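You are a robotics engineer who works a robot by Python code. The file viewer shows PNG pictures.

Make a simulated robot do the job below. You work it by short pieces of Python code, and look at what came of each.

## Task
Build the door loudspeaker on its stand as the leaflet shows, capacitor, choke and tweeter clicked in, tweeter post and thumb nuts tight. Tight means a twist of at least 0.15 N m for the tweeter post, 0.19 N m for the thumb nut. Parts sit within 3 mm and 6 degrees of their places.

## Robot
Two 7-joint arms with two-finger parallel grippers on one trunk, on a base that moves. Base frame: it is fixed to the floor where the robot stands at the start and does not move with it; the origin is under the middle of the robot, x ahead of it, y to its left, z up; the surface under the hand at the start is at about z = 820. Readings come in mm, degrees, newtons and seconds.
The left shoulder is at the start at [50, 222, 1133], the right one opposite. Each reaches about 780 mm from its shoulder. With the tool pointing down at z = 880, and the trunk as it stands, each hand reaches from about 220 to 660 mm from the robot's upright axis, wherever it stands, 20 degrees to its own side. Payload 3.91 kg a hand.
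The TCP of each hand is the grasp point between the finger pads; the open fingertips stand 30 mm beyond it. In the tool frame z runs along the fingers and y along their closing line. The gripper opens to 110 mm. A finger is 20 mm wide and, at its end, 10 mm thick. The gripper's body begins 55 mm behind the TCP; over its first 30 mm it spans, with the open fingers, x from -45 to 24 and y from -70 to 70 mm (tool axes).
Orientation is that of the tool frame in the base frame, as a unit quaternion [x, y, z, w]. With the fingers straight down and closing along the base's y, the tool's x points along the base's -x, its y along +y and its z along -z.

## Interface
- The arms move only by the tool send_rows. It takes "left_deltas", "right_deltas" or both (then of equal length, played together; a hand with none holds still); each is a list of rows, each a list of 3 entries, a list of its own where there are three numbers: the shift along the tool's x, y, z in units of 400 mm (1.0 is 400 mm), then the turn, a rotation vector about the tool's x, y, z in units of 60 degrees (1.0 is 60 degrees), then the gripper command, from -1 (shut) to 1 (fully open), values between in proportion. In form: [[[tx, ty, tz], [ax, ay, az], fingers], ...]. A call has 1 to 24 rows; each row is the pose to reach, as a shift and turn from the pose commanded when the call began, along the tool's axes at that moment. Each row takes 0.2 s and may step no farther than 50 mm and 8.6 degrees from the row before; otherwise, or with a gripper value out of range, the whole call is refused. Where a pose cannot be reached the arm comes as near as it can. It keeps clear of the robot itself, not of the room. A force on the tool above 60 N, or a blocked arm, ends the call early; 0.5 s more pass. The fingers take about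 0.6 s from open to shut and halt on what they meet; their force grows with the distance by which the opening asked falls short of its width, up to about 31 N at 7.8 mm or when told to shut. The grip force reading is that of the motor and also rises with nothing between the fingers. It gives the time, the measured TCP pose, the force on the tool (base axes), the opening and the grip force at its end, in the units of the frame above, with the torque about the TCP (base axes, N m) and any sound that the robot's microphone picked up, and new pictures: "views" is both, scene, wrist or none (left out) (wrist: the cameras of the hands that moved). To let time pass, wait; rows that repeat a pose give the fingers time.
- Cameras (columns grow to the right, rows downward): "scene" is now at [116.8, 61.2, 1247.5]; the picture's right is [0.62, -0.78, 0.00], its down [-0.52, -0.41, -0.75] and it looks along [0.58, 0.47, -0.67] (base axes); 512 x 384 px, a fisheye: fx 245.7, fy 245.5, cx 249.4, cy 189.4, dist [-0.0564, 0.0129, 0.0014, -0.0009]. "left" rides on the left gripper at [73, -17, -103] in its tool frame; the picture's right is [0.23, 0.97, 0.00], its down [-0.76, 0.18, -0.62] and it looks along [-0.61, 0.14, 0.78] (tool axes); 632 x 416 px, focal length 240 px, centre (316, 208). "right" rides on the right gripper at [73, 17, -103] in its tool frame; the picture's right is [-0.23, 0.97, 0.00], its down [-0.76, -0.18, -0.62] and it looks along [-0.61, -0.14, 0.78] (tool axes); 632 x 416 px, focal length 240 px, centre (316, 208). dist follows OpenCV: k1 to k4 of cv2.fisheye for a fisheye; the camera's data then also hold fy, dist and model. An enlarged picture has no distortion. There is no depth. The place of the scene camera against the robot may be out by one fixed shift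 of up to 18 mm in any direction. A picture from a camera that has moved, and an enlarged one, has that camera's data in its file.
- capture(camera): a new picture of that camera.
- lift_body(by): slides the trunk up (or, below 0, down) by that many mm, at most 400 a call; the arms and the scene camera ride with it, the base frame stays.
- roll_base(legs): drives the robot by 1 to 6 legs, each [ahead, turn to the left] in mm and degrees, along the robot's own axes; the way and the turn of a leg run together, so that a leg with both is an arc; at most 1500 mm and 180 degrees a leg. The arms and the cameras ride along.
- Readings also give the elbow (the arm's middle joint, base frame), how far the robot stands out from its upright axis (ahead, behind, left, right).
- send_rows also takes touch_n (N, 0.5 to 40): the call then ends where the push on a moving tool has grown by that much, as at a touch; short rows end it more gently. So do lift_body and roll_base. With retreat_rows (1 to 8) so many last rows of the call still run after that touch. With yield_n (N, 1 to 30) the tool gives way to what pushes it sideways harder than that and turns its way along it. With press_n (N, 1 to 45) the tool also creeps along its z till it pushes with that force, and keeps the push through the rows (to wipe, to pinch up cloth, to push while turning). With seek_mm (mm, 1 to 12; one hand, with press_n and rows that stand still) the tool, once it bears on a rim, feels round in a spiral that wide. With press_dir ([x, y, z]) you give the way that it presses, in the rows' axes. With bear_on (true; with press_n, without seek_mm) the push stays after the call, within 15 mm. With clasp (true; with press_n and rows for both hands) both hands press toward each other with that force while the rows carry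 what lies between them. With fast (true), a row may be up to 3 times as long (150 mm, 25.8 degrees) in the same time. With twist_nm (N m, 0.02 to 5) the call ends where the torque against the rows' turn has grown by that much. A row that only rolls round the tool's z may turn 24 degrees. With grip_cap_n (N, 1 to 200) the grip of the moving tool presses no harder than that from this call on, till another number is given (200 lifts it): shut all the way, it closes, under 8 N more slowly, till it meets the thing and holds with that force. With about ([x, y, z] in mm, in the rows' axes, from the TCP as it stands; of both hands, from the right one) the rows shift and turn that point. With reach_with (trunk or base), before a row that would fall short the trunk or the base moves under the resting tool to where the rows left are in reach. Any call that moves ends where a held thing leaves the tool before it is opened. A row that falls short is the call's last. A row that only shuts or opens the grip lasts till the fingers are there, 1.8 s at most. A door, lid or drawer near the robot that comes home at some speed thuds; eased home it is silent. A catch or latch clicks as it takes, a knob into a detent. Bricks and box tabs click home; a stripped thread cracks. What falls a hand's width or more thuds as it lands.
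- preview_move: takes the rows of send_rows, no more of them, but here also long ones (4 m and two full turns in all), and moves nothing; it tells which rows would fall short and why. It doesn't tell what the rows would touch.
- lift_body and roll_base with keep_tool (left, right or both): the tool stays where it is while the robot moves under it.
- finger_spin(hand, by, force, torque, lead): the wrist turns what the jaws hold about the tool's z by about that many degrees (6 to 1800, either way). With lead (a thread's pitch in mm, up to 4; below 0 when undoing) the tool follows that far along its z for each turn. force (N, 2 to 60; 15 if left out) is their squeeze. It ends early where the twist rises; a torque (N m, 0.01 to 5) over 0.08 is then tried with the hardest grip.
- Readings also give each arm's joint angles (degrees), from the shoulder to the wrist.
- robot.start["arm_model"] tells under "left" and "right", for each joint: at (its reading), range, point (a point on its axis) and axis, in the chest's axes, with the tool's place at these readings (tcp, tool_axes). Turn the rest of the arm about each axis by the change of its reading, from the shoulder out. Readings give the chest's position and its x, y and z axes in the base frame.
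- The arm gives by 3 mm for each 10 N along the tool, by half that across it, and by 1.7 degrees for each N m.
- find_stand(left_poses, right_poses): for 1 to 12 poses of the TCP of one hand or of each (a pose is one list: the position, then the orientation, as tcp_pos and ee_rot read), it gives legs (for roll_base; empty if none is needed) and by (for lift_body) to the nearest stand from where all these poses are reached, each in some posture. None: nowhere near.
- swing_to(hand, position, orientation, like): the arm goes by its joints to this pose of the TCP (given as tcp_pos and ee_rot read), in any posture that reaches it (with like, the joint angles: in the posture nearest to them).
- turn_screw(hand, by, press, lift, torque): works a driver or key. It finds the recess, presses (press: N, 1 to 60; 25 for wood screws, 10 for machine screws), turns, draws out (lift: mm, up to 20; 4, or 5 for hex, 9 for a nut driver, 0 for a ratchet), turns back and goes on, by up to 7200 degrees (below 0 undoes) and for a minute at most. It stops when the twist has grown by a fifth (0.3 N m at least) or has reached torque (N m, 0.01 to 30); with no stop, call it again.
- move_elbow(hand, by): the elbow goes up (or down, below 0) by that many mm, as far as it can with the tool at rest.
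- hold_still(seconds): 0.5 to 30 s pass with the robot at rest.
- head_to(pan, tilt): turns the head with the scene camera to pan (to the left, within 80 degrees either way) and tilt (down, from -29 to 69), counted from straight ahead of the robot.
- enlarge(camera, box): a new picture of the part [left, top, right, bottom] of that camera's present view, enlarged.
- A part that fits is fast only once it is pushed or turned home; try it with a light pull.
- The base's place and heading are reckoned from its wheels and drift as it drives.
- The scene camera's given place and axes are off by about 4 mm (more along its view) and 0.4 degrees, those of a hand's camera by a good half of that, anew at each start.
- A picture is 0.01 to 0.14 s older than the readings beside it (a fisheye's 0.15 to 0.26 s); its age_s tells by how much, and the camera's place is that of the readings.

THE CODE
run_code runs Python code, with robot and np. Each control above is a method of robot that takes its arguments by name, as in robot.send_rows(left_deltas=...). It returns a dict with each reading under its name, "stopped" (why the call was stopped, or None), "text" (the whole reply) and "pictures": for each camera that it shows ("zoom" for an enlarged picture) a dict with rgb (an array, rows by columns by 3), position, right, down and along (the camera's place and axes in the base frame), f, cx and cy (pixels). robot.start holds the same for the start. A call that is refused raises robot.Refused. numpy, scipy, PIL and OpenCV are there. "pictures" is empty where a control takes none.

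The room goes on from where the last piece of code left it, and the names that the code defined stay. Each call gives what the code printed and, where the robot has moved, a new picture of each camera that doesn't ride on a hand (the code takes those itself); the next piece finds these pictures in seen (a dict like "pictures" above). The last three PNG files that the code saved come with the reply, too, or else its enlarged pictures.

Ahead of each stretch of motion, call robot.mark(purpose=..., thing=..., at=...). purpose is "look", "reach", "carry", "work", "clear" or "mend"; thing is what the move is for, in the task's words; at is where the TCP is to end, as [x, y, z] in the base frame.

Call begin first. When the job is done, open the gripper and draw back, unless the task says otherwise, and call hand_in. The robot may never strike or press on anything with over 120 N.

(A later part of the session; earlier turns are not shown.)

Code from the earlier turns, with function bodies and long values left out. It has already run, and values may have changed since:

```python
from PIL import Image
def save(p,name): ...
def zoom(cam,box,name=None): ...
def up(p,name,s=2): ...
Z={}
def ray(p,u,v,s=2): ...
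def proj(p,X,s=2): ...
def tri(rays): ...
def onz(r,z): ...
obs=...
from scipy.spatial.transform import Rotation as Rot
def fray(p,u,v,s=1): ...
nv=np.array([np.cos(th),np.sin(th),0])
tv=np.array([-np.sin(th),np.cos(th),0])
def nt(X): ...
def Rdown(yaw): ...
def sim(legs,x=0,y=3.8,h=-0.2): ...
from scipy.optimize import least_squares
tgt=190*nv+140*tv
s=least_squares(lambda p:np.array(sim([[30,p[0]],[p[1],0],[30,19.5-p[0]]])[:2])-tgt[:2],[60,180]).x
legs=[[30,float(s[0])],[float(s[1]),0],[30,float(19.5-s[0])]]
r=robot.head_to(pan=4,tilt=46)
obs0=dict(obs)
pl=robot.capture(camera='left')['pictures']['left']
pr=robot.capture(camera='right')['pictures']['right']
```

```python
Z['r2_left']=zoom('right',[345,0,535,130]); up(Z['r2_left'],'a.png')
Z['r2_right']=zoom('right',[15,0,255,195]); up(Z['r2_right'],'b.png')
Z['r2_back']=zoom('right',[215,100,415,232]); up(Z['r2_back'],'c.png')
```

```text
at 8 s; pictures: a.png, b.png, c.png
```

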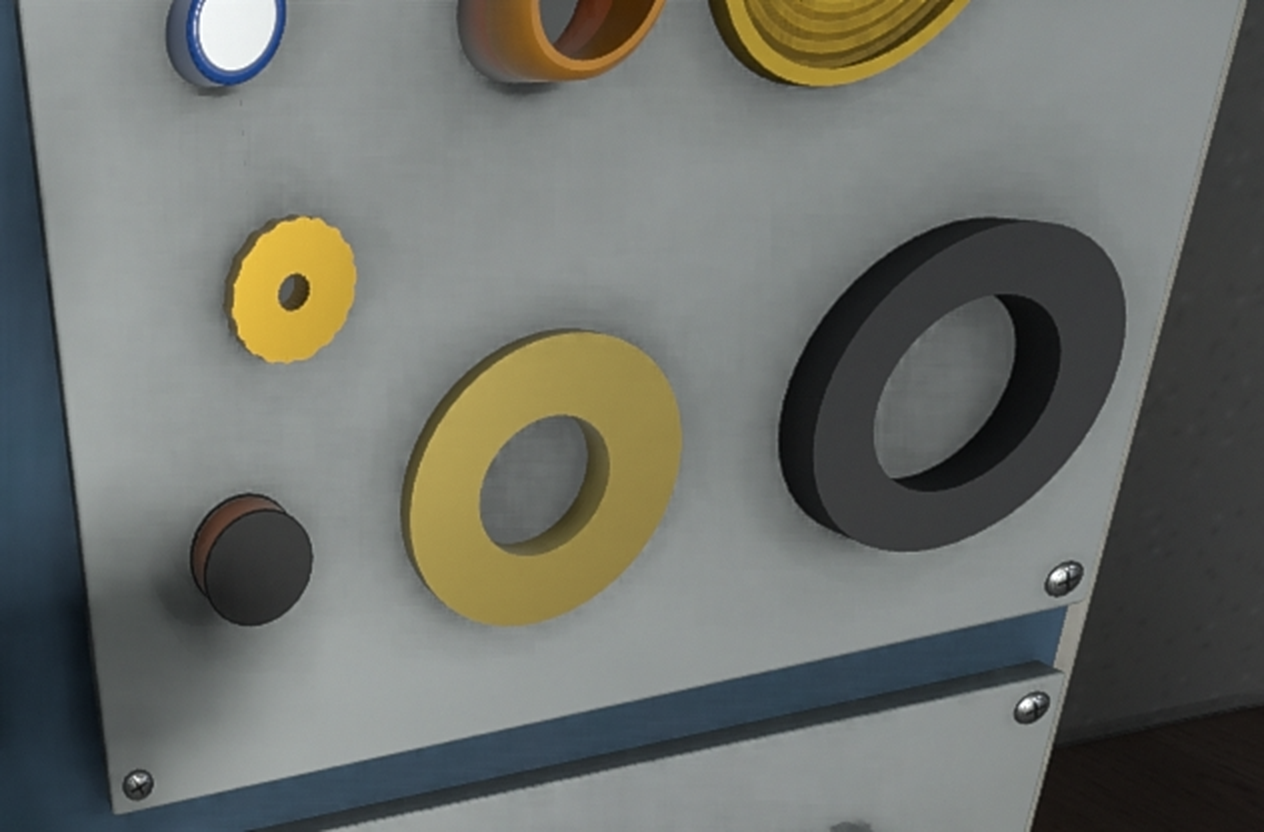

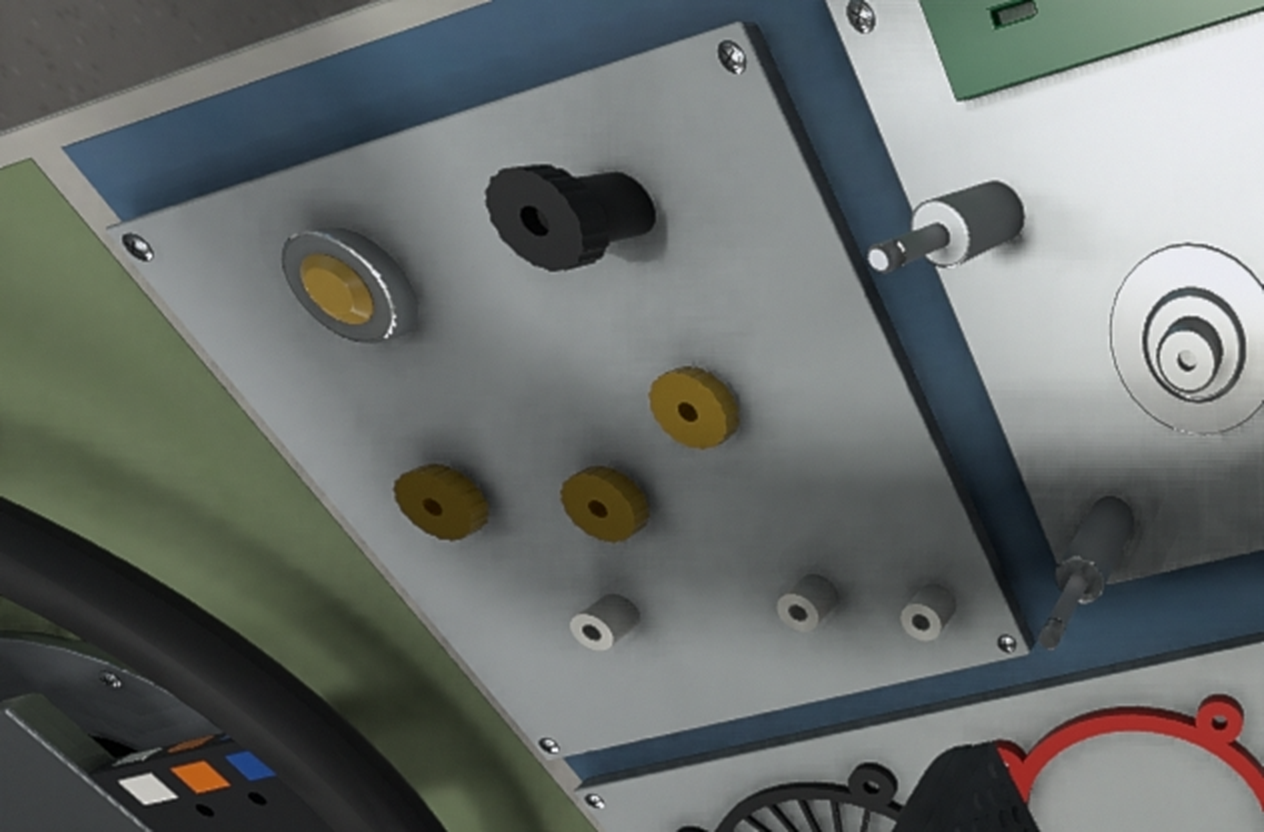

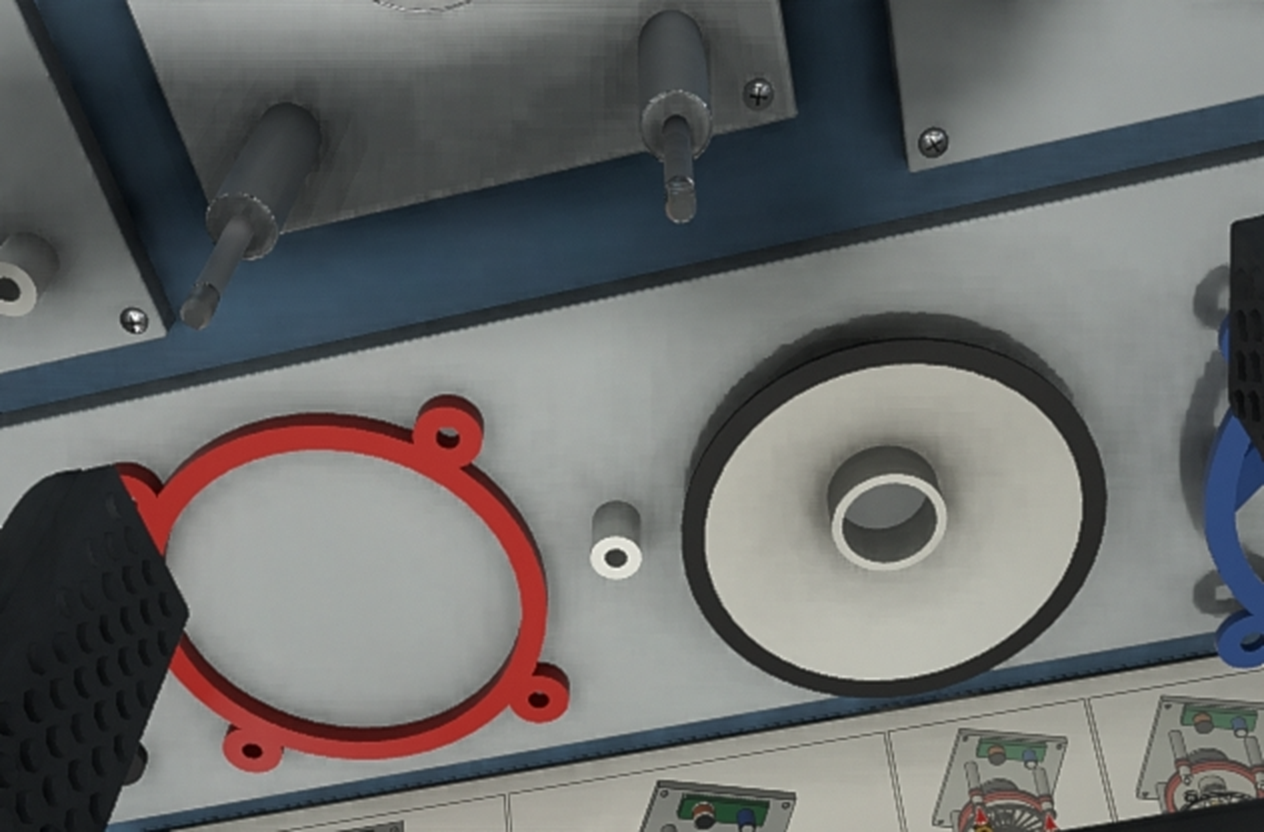

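```python
Z['l2_left']=zoom('left',[75,20,275,190]); up(Z['l2_left'],'a.png')
Z['s2_right']=zoom('scene',[293,195,418,315]); up(Z['s2_right'],'b.png')
Z['s2_ring']=zoom('scene',[243,130,393,235]); up(Z['s2_ring'],'c.png')
```

```text
at 8 s; pictures: a.png, b.png, c.png
```

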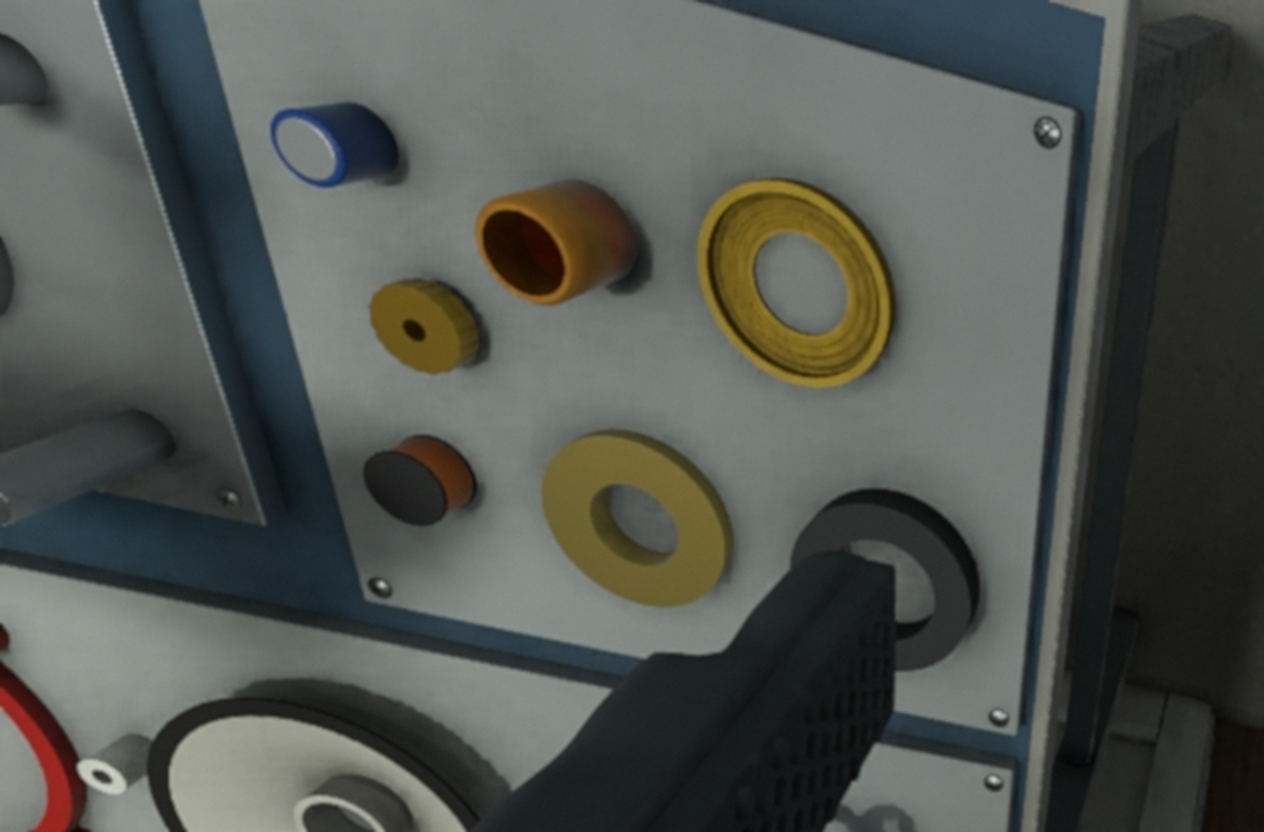

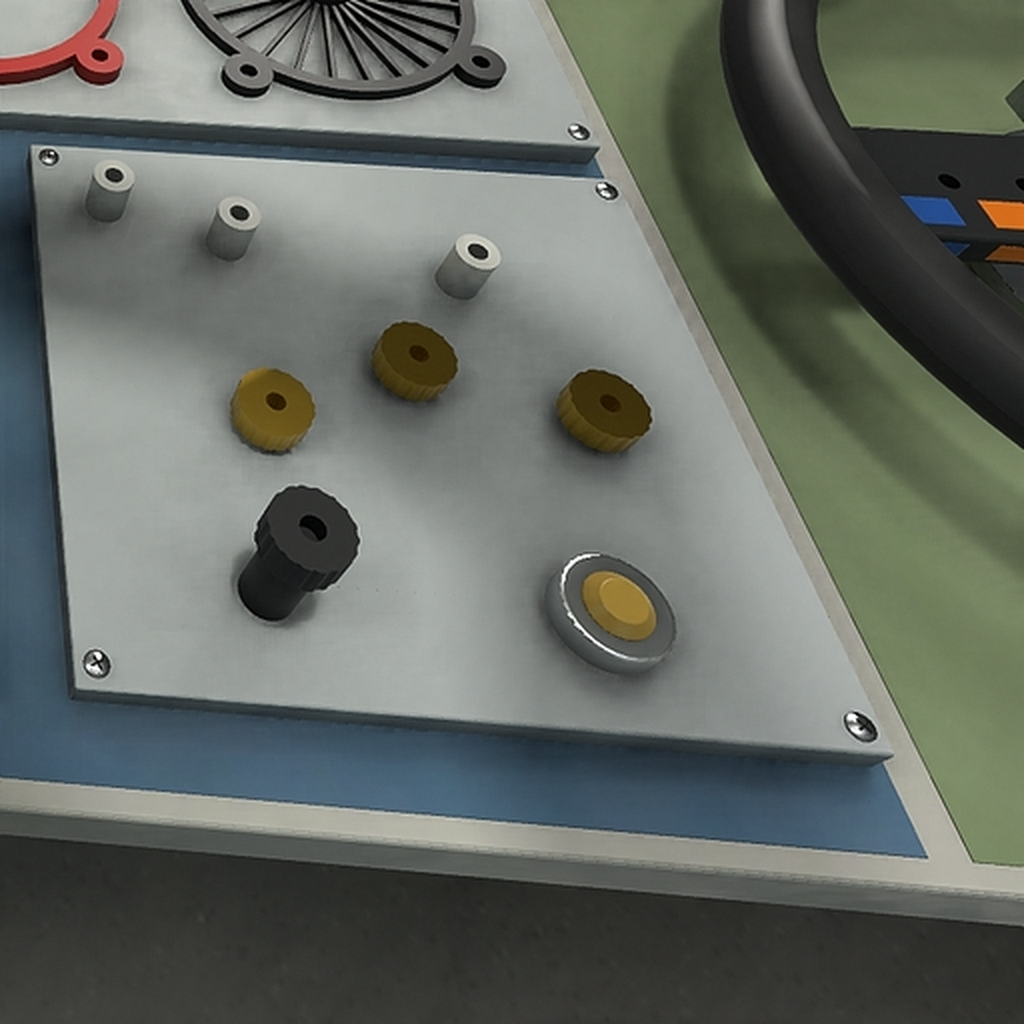

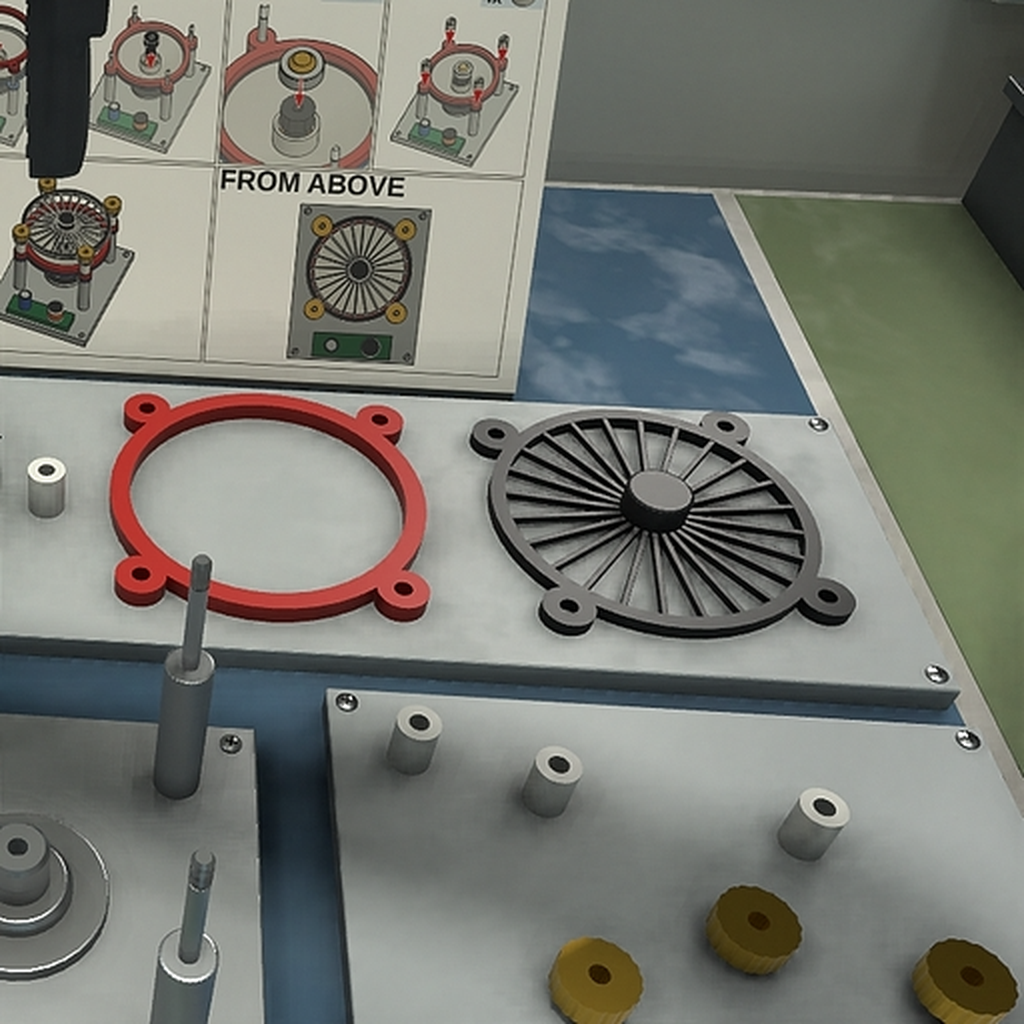

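```python
Z['s2_bask']=zoom('scene',[118,130,248,215]); up(Z['s2_bask'],'a.png')
Z['r2_stand']=zoom('right',[180,0,375,160]); up(Z['r2_stand'],'b.png')
Z['l2_back']=zoom('left',[0,90,170,215]); up(Z['l2_back'],'c.png')
```

```text
at 8 s; pictures: a.png, b.png, c.png
```

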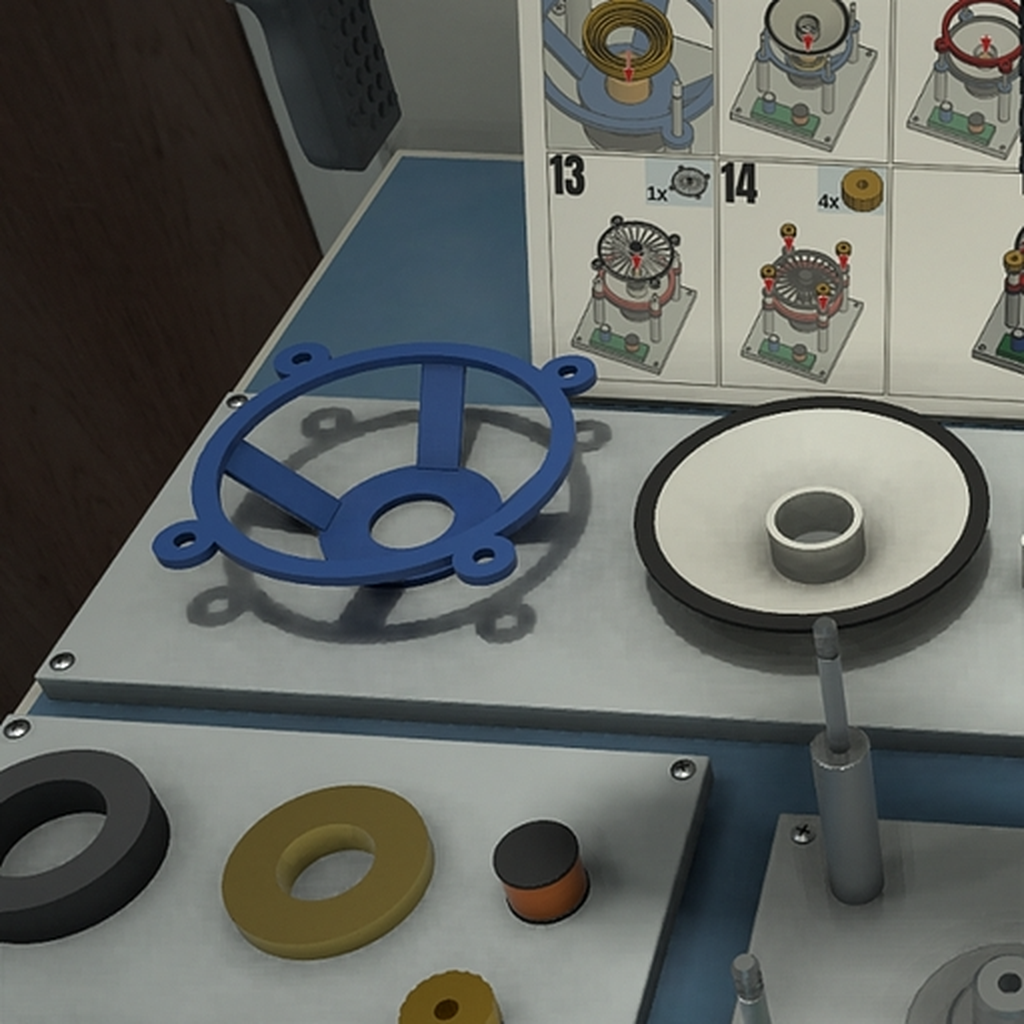

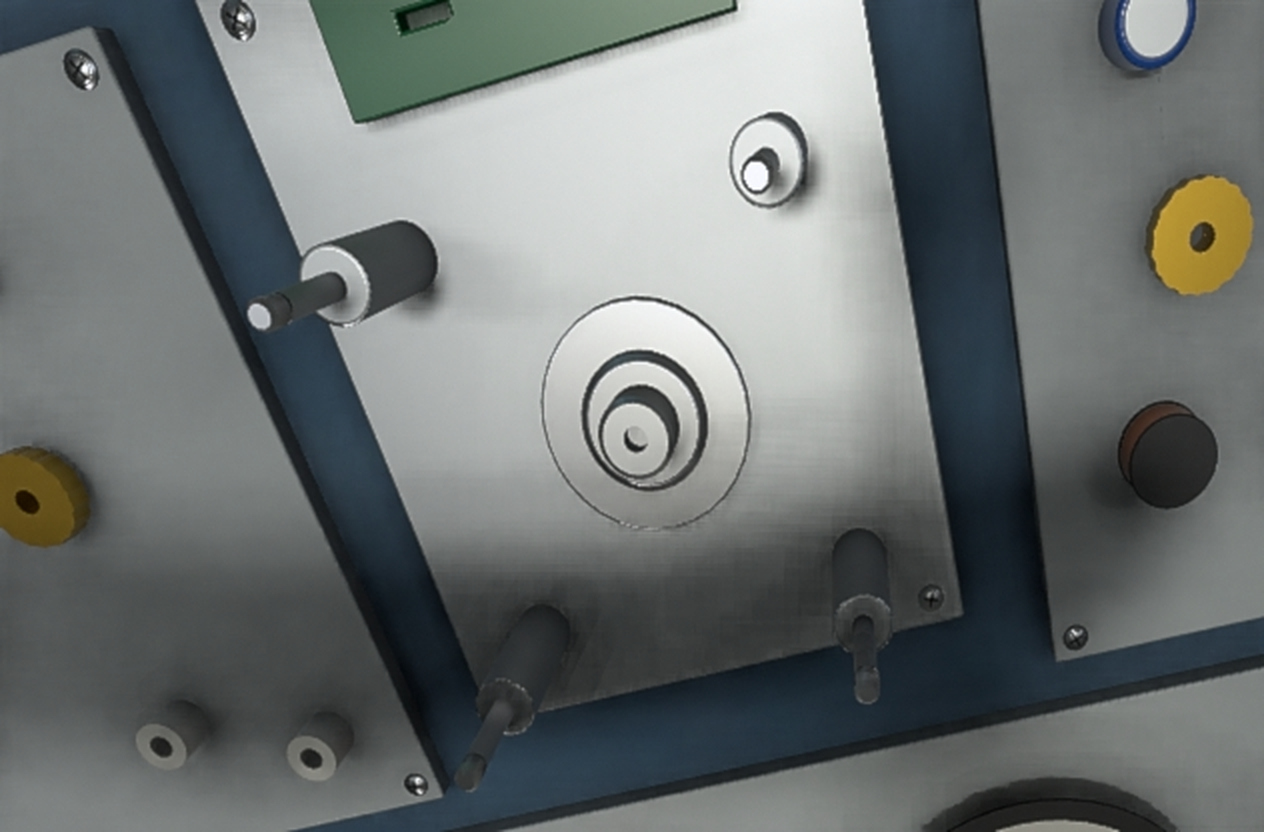

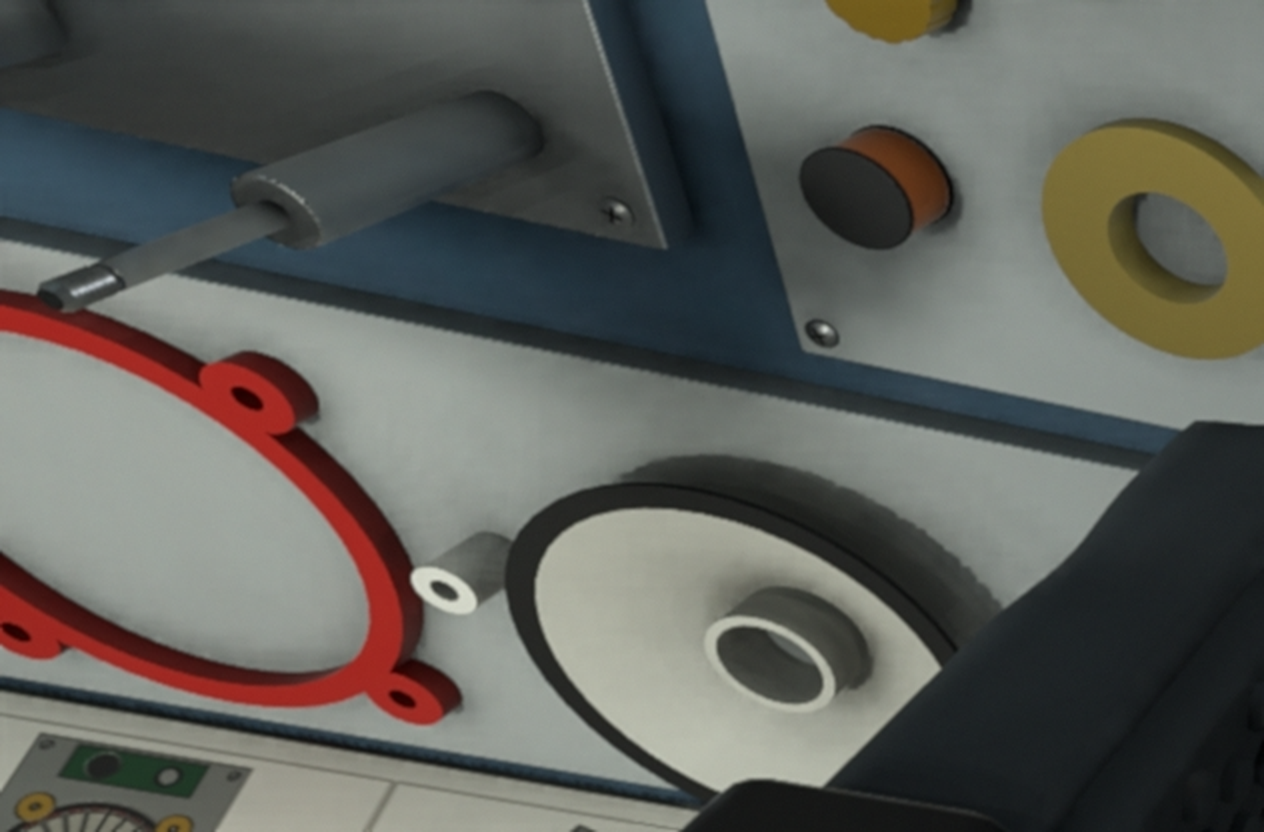

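```python
def add(view,**pts):
    for k,(u,v) in pts.items(): obs.setdefault(k,[]).append((view,u,v))
obs={k:list(v) for k,v in obs0.items()}
for k in ['washer','magnet','spider','coil']: obs.pop(k)
add('s_left',lscr3=(319,244),bscr1=(383,190))
add('l_back',bscr2=(1183,540),lscr2=(377,136),scrBL=(193,78))
add('s_right',rscr2=(41,99),sp1=(115,110),gFR=(823,90),bscr3=(958,211))
add('r_right',rscr3=(862,62),rscr4=(278,427),bscr3=(569,803))
add('l_right',rscr3=(992,143),rscr4=(155,236))
add('s_stand',rscr3=(984,1001))
add('s_cone',sp0=(817,568))
add('s_ring',rBL=(120,415),rBR=(387,462),rFR=(345,616),gBL=(521,496),gBR=(818,528),bscr4=(946,547),gHub=(693,567))
add('s_bask',bBR=(846,437))
add('s2_stand',pole=(519,411),slotC=(373,805),slotL=(587,822),scrFL=(176,853),scrFR=(791,903),scrBL=(307,257),scrBR=(778,287),tipFL=(247,391),tipFR=(745,424),tipBL=(330,43),tipBR=(743,66),shFL=(274,512),shFR=(727,543),shBL=(345,169),shBR=(728,192),lscr2=(184,192),rscr2=(918,237),rscr3=(982,919),rFL=(668,82),rFR=(987,100),sp1=(1006,261))
add('s2_left',cap=(766,493),choke=(864,249),nut0=(790,378),lscr1=(832,700),lscr2=(986,179),lscr3=(433,145),lscr4=(100,640),bscr1=(471,90))
add('r2_left',nut0=(293,291),choke=(259,568),lscr2=(138,785),lscr3=(1064,579),bscr1=(1032,708))
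add('r2_right',post=(535,218),nut1=(688,411),nut2=(597,508),nut3=(432,507),tweeter=(327,288),sp3=(592,632),sp2=(797,611),sp1=(921,621),rscr3=(732,57),rscr4=(138,246),rscr=(549,745),rscr2=(1007,643),bscr3=(595,801),gFL=(872,785))
add('r2_back',sp0=(615,558),cone=(889,522),rFL=(448,438),rBL=(538,699),rBR=(252,750),scrBL=(758,95),lscr2=(933,142),rscr2=(134,320))
add('r2_stand',pole=(635,439),tipFL=(756,175),tipFR=(259,317),tipBL=(867,692),tipBR=(466,780),shFR=(335,285),shFL=(766,163),scrFR=(238,20),slotL=(424,15))
add('l2_left',cap=(305,147),nut0=(414,330),choke=(405,488),lscr4=(1047,132),lscr2=(379,587),lscr3=(998,716),bscr1=(993,781),scrBL=(228,497),sp0=(102,776))
add('l2_back',tipBL=(50,301),rFL=(247,398),rBL=(402,699),rBR=(15,632),cone=(771,663),sp0=(444,590))
add('s2_right',post=(313,528),nut1=(275,401),nut2=(419,353),nut3=(610,403),tweeter=(625,602),sp1=(114,175),sp2=(239,212),sp3=(478,251),rscr=(606,190),rscr2=(49,157),rscr3=(96,663),rscr4=(860,726),bscr3=(578,131))
add('s2_ring',sp0=(46,469),rBL=(147,408),rBR=(380,419),rFL=(141,573),rFR=(403,589),gBL=(496,434),gBR=(725,425),gFL=(568,605),gFR=(828,596),bscr4=(818,424),gHub=(661,489))
add('s2_bask',bFL=(184,540),bFR=(485,556),bBL=(301,358),bBR=(570,372),bscr1=(62,661),bscr2=(237,401),cone=(815,516))
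META={k:dict(cam={'s':'scene','l':'left','r':'right'}[k[0]],ep=2 if k[1]=='2' else 1,stop=k.split('_')[0]) for k in Z}
from scipy.sparse import lil_matrix
def camR(p): 
    M=np.array([p['right'],p['down'],p['along']],float).T
    U,_,Vt=np.linalg.svd(M); return U@Vt
CAL={'left':np.zeros(6),'right':np.zeros(6),'scene':np.zeros(6)}
PT={}
def bundle(verbose=True):
    global CAL,PT,STOP,DRIFT
    names=[k for k,o in obs.items() if len({META[v]['stop'] for v,_,_ in o})>=2]
    stops=sorted({META[v]['stop'] for k in names for v,_,_ in obs[k]})
    X0=np.array([PT[k] if k in PT else tri([ray(Z[v],u,w) for v,u,w in obs[k]])[0] for k in names])
    ns=len(stops); cams=['left','right','scene']
    rows=[(i,v,u,w) for i,k in enumerate(names) for v,u,w in obs[k]]
    ip=np.array([r_[0] for r_ in rows]); uv=np.array([[(r_[2]+.5)/2-.5,(r_[3]+.5)/2-.5] for r_ in rows])
    Rv=np.array([camR(Z[r_[1]]) for r_ in rows]); Pv=np.array([Z[r_[1]]['position'] for r_ in rows],float)
    fv=np.array([Z[r_[1]]['f'] for r_ in rows]); cv=np.array([[Z[r_[1]]['cx'],Z[r_[1]]['cy']] for r_ in rows])
    ic=np.array([cams.index(META[r_[1]]['cam']) for r_ in rows]); ist=np.array([stops.index(META[r_[1]]['stop']) for r_ in rows]); ep=np.array([META[r_[1]]['ep'] for r_ in rows])
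    sg=np.array([[2,2,2,.25,.25,.25]]*2+[[10,10,10,.5,.5,.5]])
    ss=np.array([[3,3,1,.1,.1,.1] if s[0]=='s' else [.3,.3,.3,.06,.06,.06] for s in stops])
    groups=[[k for k in names if 'scr' in k],[k for k in names if k.startswith('tip')],[k for k in names if k.startswith('sh')],[k for k in names if k.startswith('nut')],[k for k in names if k[:2]=='sp' and len(k)==3],[k for k in names if k in('rFL','rFR','rBL','rBR')],[k for k in names if k in('gFL','gFR','gBL','gBR')],[k for k in names if k in('bFL','bFR','bBL','bBR')],[k for k in names if k.startswith('slot')]]
    gi=[[names.index(k) for k in g] for g in groups if len(g)>1]
    def unpack(x): return x[:18].reshape(3,6),x[18:21],x[21:21+6*ns].reshape(ns,6),x[21+6*ns:].reshape(-1,3)
    def res(x,full=False):
        C,D,S,X=unpack(x)
        Xo=X[ip].copy()
        m=ep==1
        Xo[m]=Rot.from_euler('z',D[2],degrees=True).apply(Xo[m]-[480,346,0])+[480+D[0],346+D[1],0]
        Xc=np.einsum('nji,nj->ni',Rv,Xo-Pv)
        e=C[ic]+S[ist]
        Xc=Rot.from_rotvec(-np.radians(e[:,3:])).apply(Xc-e[:,:3])
        d=cv+fv[:,None]*Xc[:,:2]/Xc[:,2:]-uv
        if full: return d
        pl_=np.concatenate([(X[g,2]-X[g,2].mean())/0.2 for g in gi])
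        return np.concatenate([d.ravel()/0.5,(C/sg).ravel(),D/[10,10,2],(S/ss).ravel(),pl_])
    x0=np.concatenate([np.array([CAL[c] for c in cams]).ravel(),np.zeros(3+6*ns),X0.ravel()])
    s=least_squares(res,x0,loss='soft_l1',f_scale=2.)
    C,D,S,X=unpack(s.x); d=res(s.x,True)
    CAL={c:C[i] for i,c in enumerate(cams)}; STOP=dict(zip(stops,S)); DRIFT=D; PT.update(dict(zip(names,X)))
    cov=np.linalg.inv(s.jac.T@s.jac); sd=np.sqrt(np.diag(cov))
    if verbose:
        print('rms px',np.sqrt((d**2).mean())); print(C); print(sd[:18].reshape(3,6)); print('drift',D); print({k:np.round(v,2).tolist() for k,v in STOP.items()})
        for r_,e in zip(rows,d):
            if np.hypot(*e)>1.6: print('  big',names[r_[0]],r_[1],e)
    return names,sd[21+6*ns:].reshape(-1,3)
names,sd=bundle()
for k,s_ in zip(names,sd): print(k,PT[k],nt(PT[k]),s_)
```

```text
rms px 0.31105316229241803
[[ 0.51 -1.01  2.11 -0.21 -0.03 -0.19]
 [-0.35  0.79 -3.05 -0.05 -0.06  0.11]
 [ 2.55 -0.22 10.2   0.23  0.04  0.  ]]
[[1.94 1.52 1.81 0.09 0.11 0.13]
 [1.62 1.54 1.84 0.09 0.11 0.13]
 [2.65 2.66 2.08 0.09 0.14 0.13]]
drift [-1.91 -1.27  0.14]
{'l': [0.04, 0.06, 0.22, 0.02, 0.05, -0.04], 'l2': [-0.02, -0.08, -0.17, -0.03, -0.05, 0.03], 'r': [-0.09, -0.01, -0.21, 0.04, 0.01, 0.02], 'r2': [0.08, 0.03, 0.15, -0.05, -0.01, -0.02], 's': [1.12, 0.53, -0.2, 0.0, 0.02, 0.02], 's2': [-0.88, -0.55, 0.3, 0.01, -0.02, -0.02]}
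  big tipBL l2_back [ 0.47 -2.07]
pole [481.88 349.1  861.03] [570.18 170.22 861.03] [2.09 1.87 3.23]
slotC [385.77 342.32 841.58] [477.23 195.58 841.58] [1.74 1.83 3.34]
slotL [401.55 296.8  841.65] [477.08 147.4  841.65] [1.82 2.05 3.34]
scrFL [361.59 380.69 831.41] [467.09 239.78 831.41] [1.67 1.66 3.4 ]
scrFR [407.23 249.84 831.28] [466.92 101.2  831.28] [1.88 2.31 3.4 ]
scrBL [522.57 436.67 831.37] [637.53 239.41 831.37] [2.29 1.64 3.4 ]
scrBR [568.16 305.85 831.35] [637.31 100.88 831.35] [2.58 2.17 3.41]
tipFL [418.02 380.06 939.6 ] [520.15 220.54 939.6 ] [1.8  1.69 2.75]
tipFR [451.2  285.22 939.53] [520.11 120.06 939.53] [1.98 2.14 2.75]
tipBL [512.76 412.88 939.45] [620.41 220.21 939.45] [2.21 1.67 2.75]
tipBR [545.56 318.18 939.41] [620.06 119.98 939.41] [2.41 2.07 2.75]
shFL [418.1  379.94 892.62] [520.18 220.4  892.62] [1.81 1.69 3.03]
shFR [451.01 285.26 892.63] [519.94 120.16 892.63] [1.99 2.14 3.03]
shBL [512.75 412.91 892.63] [620.41 220.24 892.63] [2.23 1.69 3.03]
shBR [545.73 318.21 892.72] [620.24 119.95 892.72] [2.43 2.08 3.03]
cap [383.76 463.71 855.88] [515.46 310.81 855.88] [1.7  1.47 3.25]
choke [473.65 495.03 848.94] [610.64 310.66 848.94] [2.04 1.52 3.3 ]
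nut0 [423.05 488.89 844.87] [560.86 321.59 844.87] [1.83 1.48 3.32]
lscr1 [347.81 420.49 831.32] [467.24 281.91 831.32] [1.63 1.53 3.4 ]
lscr2 [529.68 483.63 831.25] [659.76 281.38 831.25] [2.33 1.59 3.4 ]
post [462.22 167.16 879.16] [491.5    4.99 879.16] [2.14 2.84 3.11]
nut1 [520.57 176.16 844.99] [549.54  -5.8  844.99] [2.4  2.83 3.32]
nut2 [558.52 133.89 845.01] [571.38 -58.24 845.01] [2.63 3.12 3.32]
nut3 [564.51  74.21 844.94] [ 557.31 -116.54  844.94] [2.73 3.51 3.32]
tweeter [494.9   72.3  846.35] [490.98 -95.34 846.35] [2.4  3.46 3.32]
sp2 [588.62 200.61 851.04] [621.85  -5.22 851.04] [2.74 2.75 3.29]
sp3 [605.92 119.34 851.06] [611.31 -87.63 851.06] [2.9  3.26 3.29]
cone [633.76 492.21 849.69] [760.82 255.08 849.69] [2.95 1.74 3.3 ]
bFR [557.73 570.47 866.59] [714.94 354.07 866.59] [2.55 1.76 3.22]
bFL [524.43 665.29 866.6 ] [714.85 454.57 866.6 ] [2.43 2.08 3.22]
bBL [619.54 698.45 866.57] [815.57 454.43 866.57] [3.03 2.35 3.22]
gFL [677.61 207.82 836.46] [708.22 -27.82 836.46] [3.29 2.81 3.4 ]
rscr [674.5   67.77 831.34] [ 659.   -158.98  831.34] [3.36 3.66 3.41]
lscr3 [458.04 689.03 831.43] [660.03 498.92 831.43] [2.09 2.08 3.4 ]
bscr1 [486.43 698.89 831.36] [690.09 498.84 831.36] [2.23 2.15 3.4 ]
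bscr2 [621.24 745.98 831.32] [832.88 498.72 831.32] [3.06 2.57 3.41]
rscr2 [602.83 273.22 831.29] [659.26  58.62 831.29] [2.79 2.36 3.41]
sp1 [587.38 247.06 851.03] [636.02  39.04 851.03] [2.7  2.48 3.29]
gFR [722.73 117.64 836.43] [ 720.99 -127.85  836.43] [3.66 3.4  3.4 ]
bscr3 [702.97  77.8  831.33] [ 689.18 -158.92  831.33] [3.54 3.62 3.41]
rscr3 [421.03 210.1  831.29] [466.81  59.14 831.29] [1.96 2.55 3.4 ]
rscr4 [492.55   4.49 831.35] [ 466.36 -158.55  831.35] [2.49 3.92 3.41]
sp0 [654.13 413.93 850.96] [754.18 174.47 850.96] [3.07 1.88 3.29]
rBL [720.96 394.93 838.84] [810.97 134.45 838.84] [3.52 2.05 3.38]
rBR [753.87 300.23 838.87] [810.74  34.19 838.87] [3.76 2.46 3.39]
rFR [658.68 267.38 838.89] [710.03  34.65 838.89] [3.15 2.47 3.39]
gBL [766.86 252.97 836.48] [807.37 -14.71 836.48] [3.91 2.72 3.41]
gBR [812.99 162.66 836.41] [ 821.06 -115.19  836.41] [4.26 3.26 3.4 ]
bscr4 [837.43 124.34 831.31] [ 831.46 -159.43  831.31] [4.44 3.52 3.41]
gHub [746.61 185.19 846.42] [765.86 -71.99 846.42] [4.04 3.04 3.5 ]
bBR [652.17 603.   866.63] [814.82 353.56 866.63] [3.19 2.04 3.22]
rFL [626.18 362.24 838.82] [710.71 134.92 838.82] [2.91 2.   3.38]
lscr4 [276.47 626.24 831.32] [467.91 499.67 831.32] [1.64 1.72 3.4 ]
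at 8 s; pictures: none, as the robot has not moved
```

```python
from scipy.ndimage import map_coordinates, gaussian_filter
from PIL import ImageDraw
def corr(p,cam,stop=None,ep=2):
    e=CAL[cam]+(STOP[stop] if stop in STOP else 0)
    R0=camR(p); pos=np.array(p['position'])+R0@e[:3]; R1=R0@Rot.from_rotvec(np.radians(e[3:])).as_matrix()
    if ep==1:
        Ri=Rot.from_euler('z',-DRIFT[2],degrees=True).as_matrix()
        pos=Ri@(pos-[480+DRIFT[0],346+DRIFT[1],0])+[480,346,0]; R1=Ri@R1
    q=dict(p); q.update(position=pos,right=R1[:,0],down=R1[:,1],along=R1[:,2]); return q
def V(name): m=META[name]; return corr(Z[name],m['cam'],m['stop'],m['ep'])
def W(n,t,z): return n*nv+t*tv+np.array([0,0,z])
def circ(c,r,a): a=np.radians(a); return np.array(c)+r*np.stack([np.cos(a),np.sin(a),0*a],-1)
def edges(p,c,r,w=4,a=None,minq=6):
    a=np.arange(0,360,5.) if a is None else a
    img=p.get('_s')
    if img is None: img=gaussian_filter(np.asarray(p['rgb'],float),(0.8,0.8,0))
    P=proj(p,circ(c,r,a),1); T=proj(p,circ(c,r,a+0.5),1)-P; T/=np.linalg.norm(T,axis=1)[:,None]; N=np.stack([T[:,1],-T[:,0]],1)
    s=np.arange(-w,w+.01,.25); Q=P[:,None]+s[None,:,None]*N[:,None]
    I=np.stack([map_coordinates(img[...,k],[Q[...,1],Q[...,0]],order=1,mode='nearest') for k in range(3)],-1)
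    G=np.linalg.norm(I[:,4:]-I[:,:-4],axis=-1); G=gaussian_filter(G,(0,1)); s2=s[2:-2]
    j=G.argmax(1); ok=(j>0)&(j<len(s2)-1)&(G.max(1)>minq)&(P[:,0]>3)&(P[:,1]>3)&(P[:,0]<img.shape[1]-4)&(P[:,1]<img.shape[0]-4)
    return (P+s2[j][:,None]*N)[ok]
def cdist(p,E,c,r):
    d=np.array(p['along'])+np.outer((E[:,0]-p['cx'])/p['f'],p['right'])+np.outer((E[:,1]-p['cy'])/p['f'],p['down'])
    X=p['position']+d*((c[2]-p['position'][2])/d[:,2])[:,None]
    return np.hypot(X[:,0]-c[0],X[:,1]-c[1])-r
def fitc(views,c,r,fixz=False,fixr=False,fixxy=False,ws=(5,3,2),arcs=None):
    x=np.array([*c,r],float); free=np.array([not fixxy,not fixxy,not fixz,not fixr])
    for w in ws:
        Es=[edges(p,x[:3],x[3],w,None if arcs is None else arcs[i]) for i,p in enumerate(views)]
        def f(y):
            xx=x.copy(); xx[free]=y
            return np.concatenate([cdist(p,E,xx[:3],xx[3]) for p,E in zip(views,Es) if len(E)])
        s=least_squares(f,x[free],loss='cauchy',f_scale=0.2); x[free]=s.x
    e=f(s.x)
    return x[:3],x[3],float(np.median(abs(e))),len(e)
def overlay(p,name,circs=(),pts=(),lines=(),s=2):
    im=Image.fromarray(np.asarray(p['rgb']).astype('uint8')); im=im.resize((im.width*s,im.height*s),Image.LANCZOS); d=ImageDraw.Draw(im)
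    for c,r in circs:
        for u,v in proj(p,circ(c,r,np.arange(0,360,6.)),s): d.ellipse([u-.8,v-.8,u+.8,v+.8],fill=(255,0,255))
    for X in pts:
        u,v=proj(p,X,s); d.line([u-5,v,u+5,v],fill=(0,255,0)); d.line([u,v-5,u,v+5],fill=(0,255,0))
    for Ls in lines:
        d.line([tuple(q) for q in proj(p,np.array(Ls),s)],fill=(0,255,255))
    im.save(name)
def rad(view,c,u,v):
    X=onz(ray(V(view),u,v),c[2]); return np.hypot(*(X-c)[:2])
G={}
for k,o in dict(magnet=[('s2_left',452,228),('r2_left',968,392),('l_left',916,574),('s_left',324,320)],washer=[('s2_left',690,256),('r2_left',545,485),('l_left',601,585),('s_left',618,408)],spider=[('s2_left',414,472),('l2_left',793,285),('l_left',830,254),('s_left',213,573)],coil=[('s2_left',566,430),('l2_left',521,251),('l_left',591,337),('s_left',411,520)]).items():
    G[k],e=tri([ray(V(n_),u,v) for n_,u,v in o]); print(k,nt(G[k]),np.array(e))
LV=[V(n_) for n_ in ['s2_left','r2_left','l2_left','l_left','s_left']]
def rep(k,*a,**kw):
    c,r_,e,n_=fitc(*a,**kw); G[k]=(c,r_); print(k,nt(c),'D=%.2f'%(2*r_),'err %.2f'%e,n_)
m=G['magnet'];w_=G['washer'];s_=G['spider'];c_=G['coil']
rep('magO',LV,m,rad('r2_left',m,1125,330)); rep('magI',LV,m,rad('r2_left',m,1059,350))
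rep('wasO',LV,w_,rad('r2_left',w_,681,440)); rep('wasI',LV,w_,rad('r2_left',w_,609,470))
rep('spiO',LV,s_,rad('l_left',s_,945,240)); rep('spiI',LV,s_-[0,0,4],rad('l_left',s_-[0,0,4],881,245))
rep('coilI',LV,c_,rad('l_left',c_,636,335))
rep('cap',LV,PT['cap'],rad('l_left',PT['cap'],360,306)); rep('choke',LV,PT['choke'],rad('l_left',PT['choke'],408,628))
rep('nutO',LV,PT['nut0'],rad('l_left',PT['nut0'],438,454)); rep('nutI',LV,PT['nut0'],2.8,ws=(2,2))
overlay(V('s2_left'),'a.png',[v for v in G.values() if isinstance(v,tuple)])
overlay(V('s_left'),'b.png',[v for v in G.values() if isinstance(v,tuple)]+[(np.r_[G[k][0][:2],830.3],G[k][1]) for k in['magO','wasO','spiO','choke','nutO']]+[(np.r_[G['cap'][0][:2],830.3],9),(np.r_[G['coilI'][0][:2],830.3],13.5)])
```

```text
magnet [610.26 458.94 847.14] [0.13 0.22 0.12 0.4 ]
washer [610.47 375.87 838.84] [0.29 0.14 0.33 0.29]
spider [522.98 430.86 838.59] [0.42 0.35 0.64 0.48]
coil [523.81 370.29 869.38] [0.28 0.05 0.21 0.23]
magO [611.   459.07 846.82] D=60.07 err 0.14 310
magI [610.96 459.04 846.85] D=35.90 err 0.14 315
wasO [610.87 375.82 838.74] D=58.11 err 0.12 331
wasI [610.89 375.77 838.76] D=27.93 err 0.14 332
spiO [523.98 431.06 838.65] D=55.19 err 0.09 309
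spiI [524.03 431.08 833.  ] D=27.93 err 0.12 261
coilI [524.29 370.43 868.81] D=20.73 err 0.12 317
cap [515.48 311.   855.64] D=14.02 err 0.09 305
choke [610.67 310.62 849.05] D=24.45 err 0.17 348
nutO [560.93 321.72 844.59] D=24.68 err 0.15 335
nutI [560.96 321.63 844.71] D=6.13 err 0.13 360
at 8 s; pictures: a.png, b.png
```

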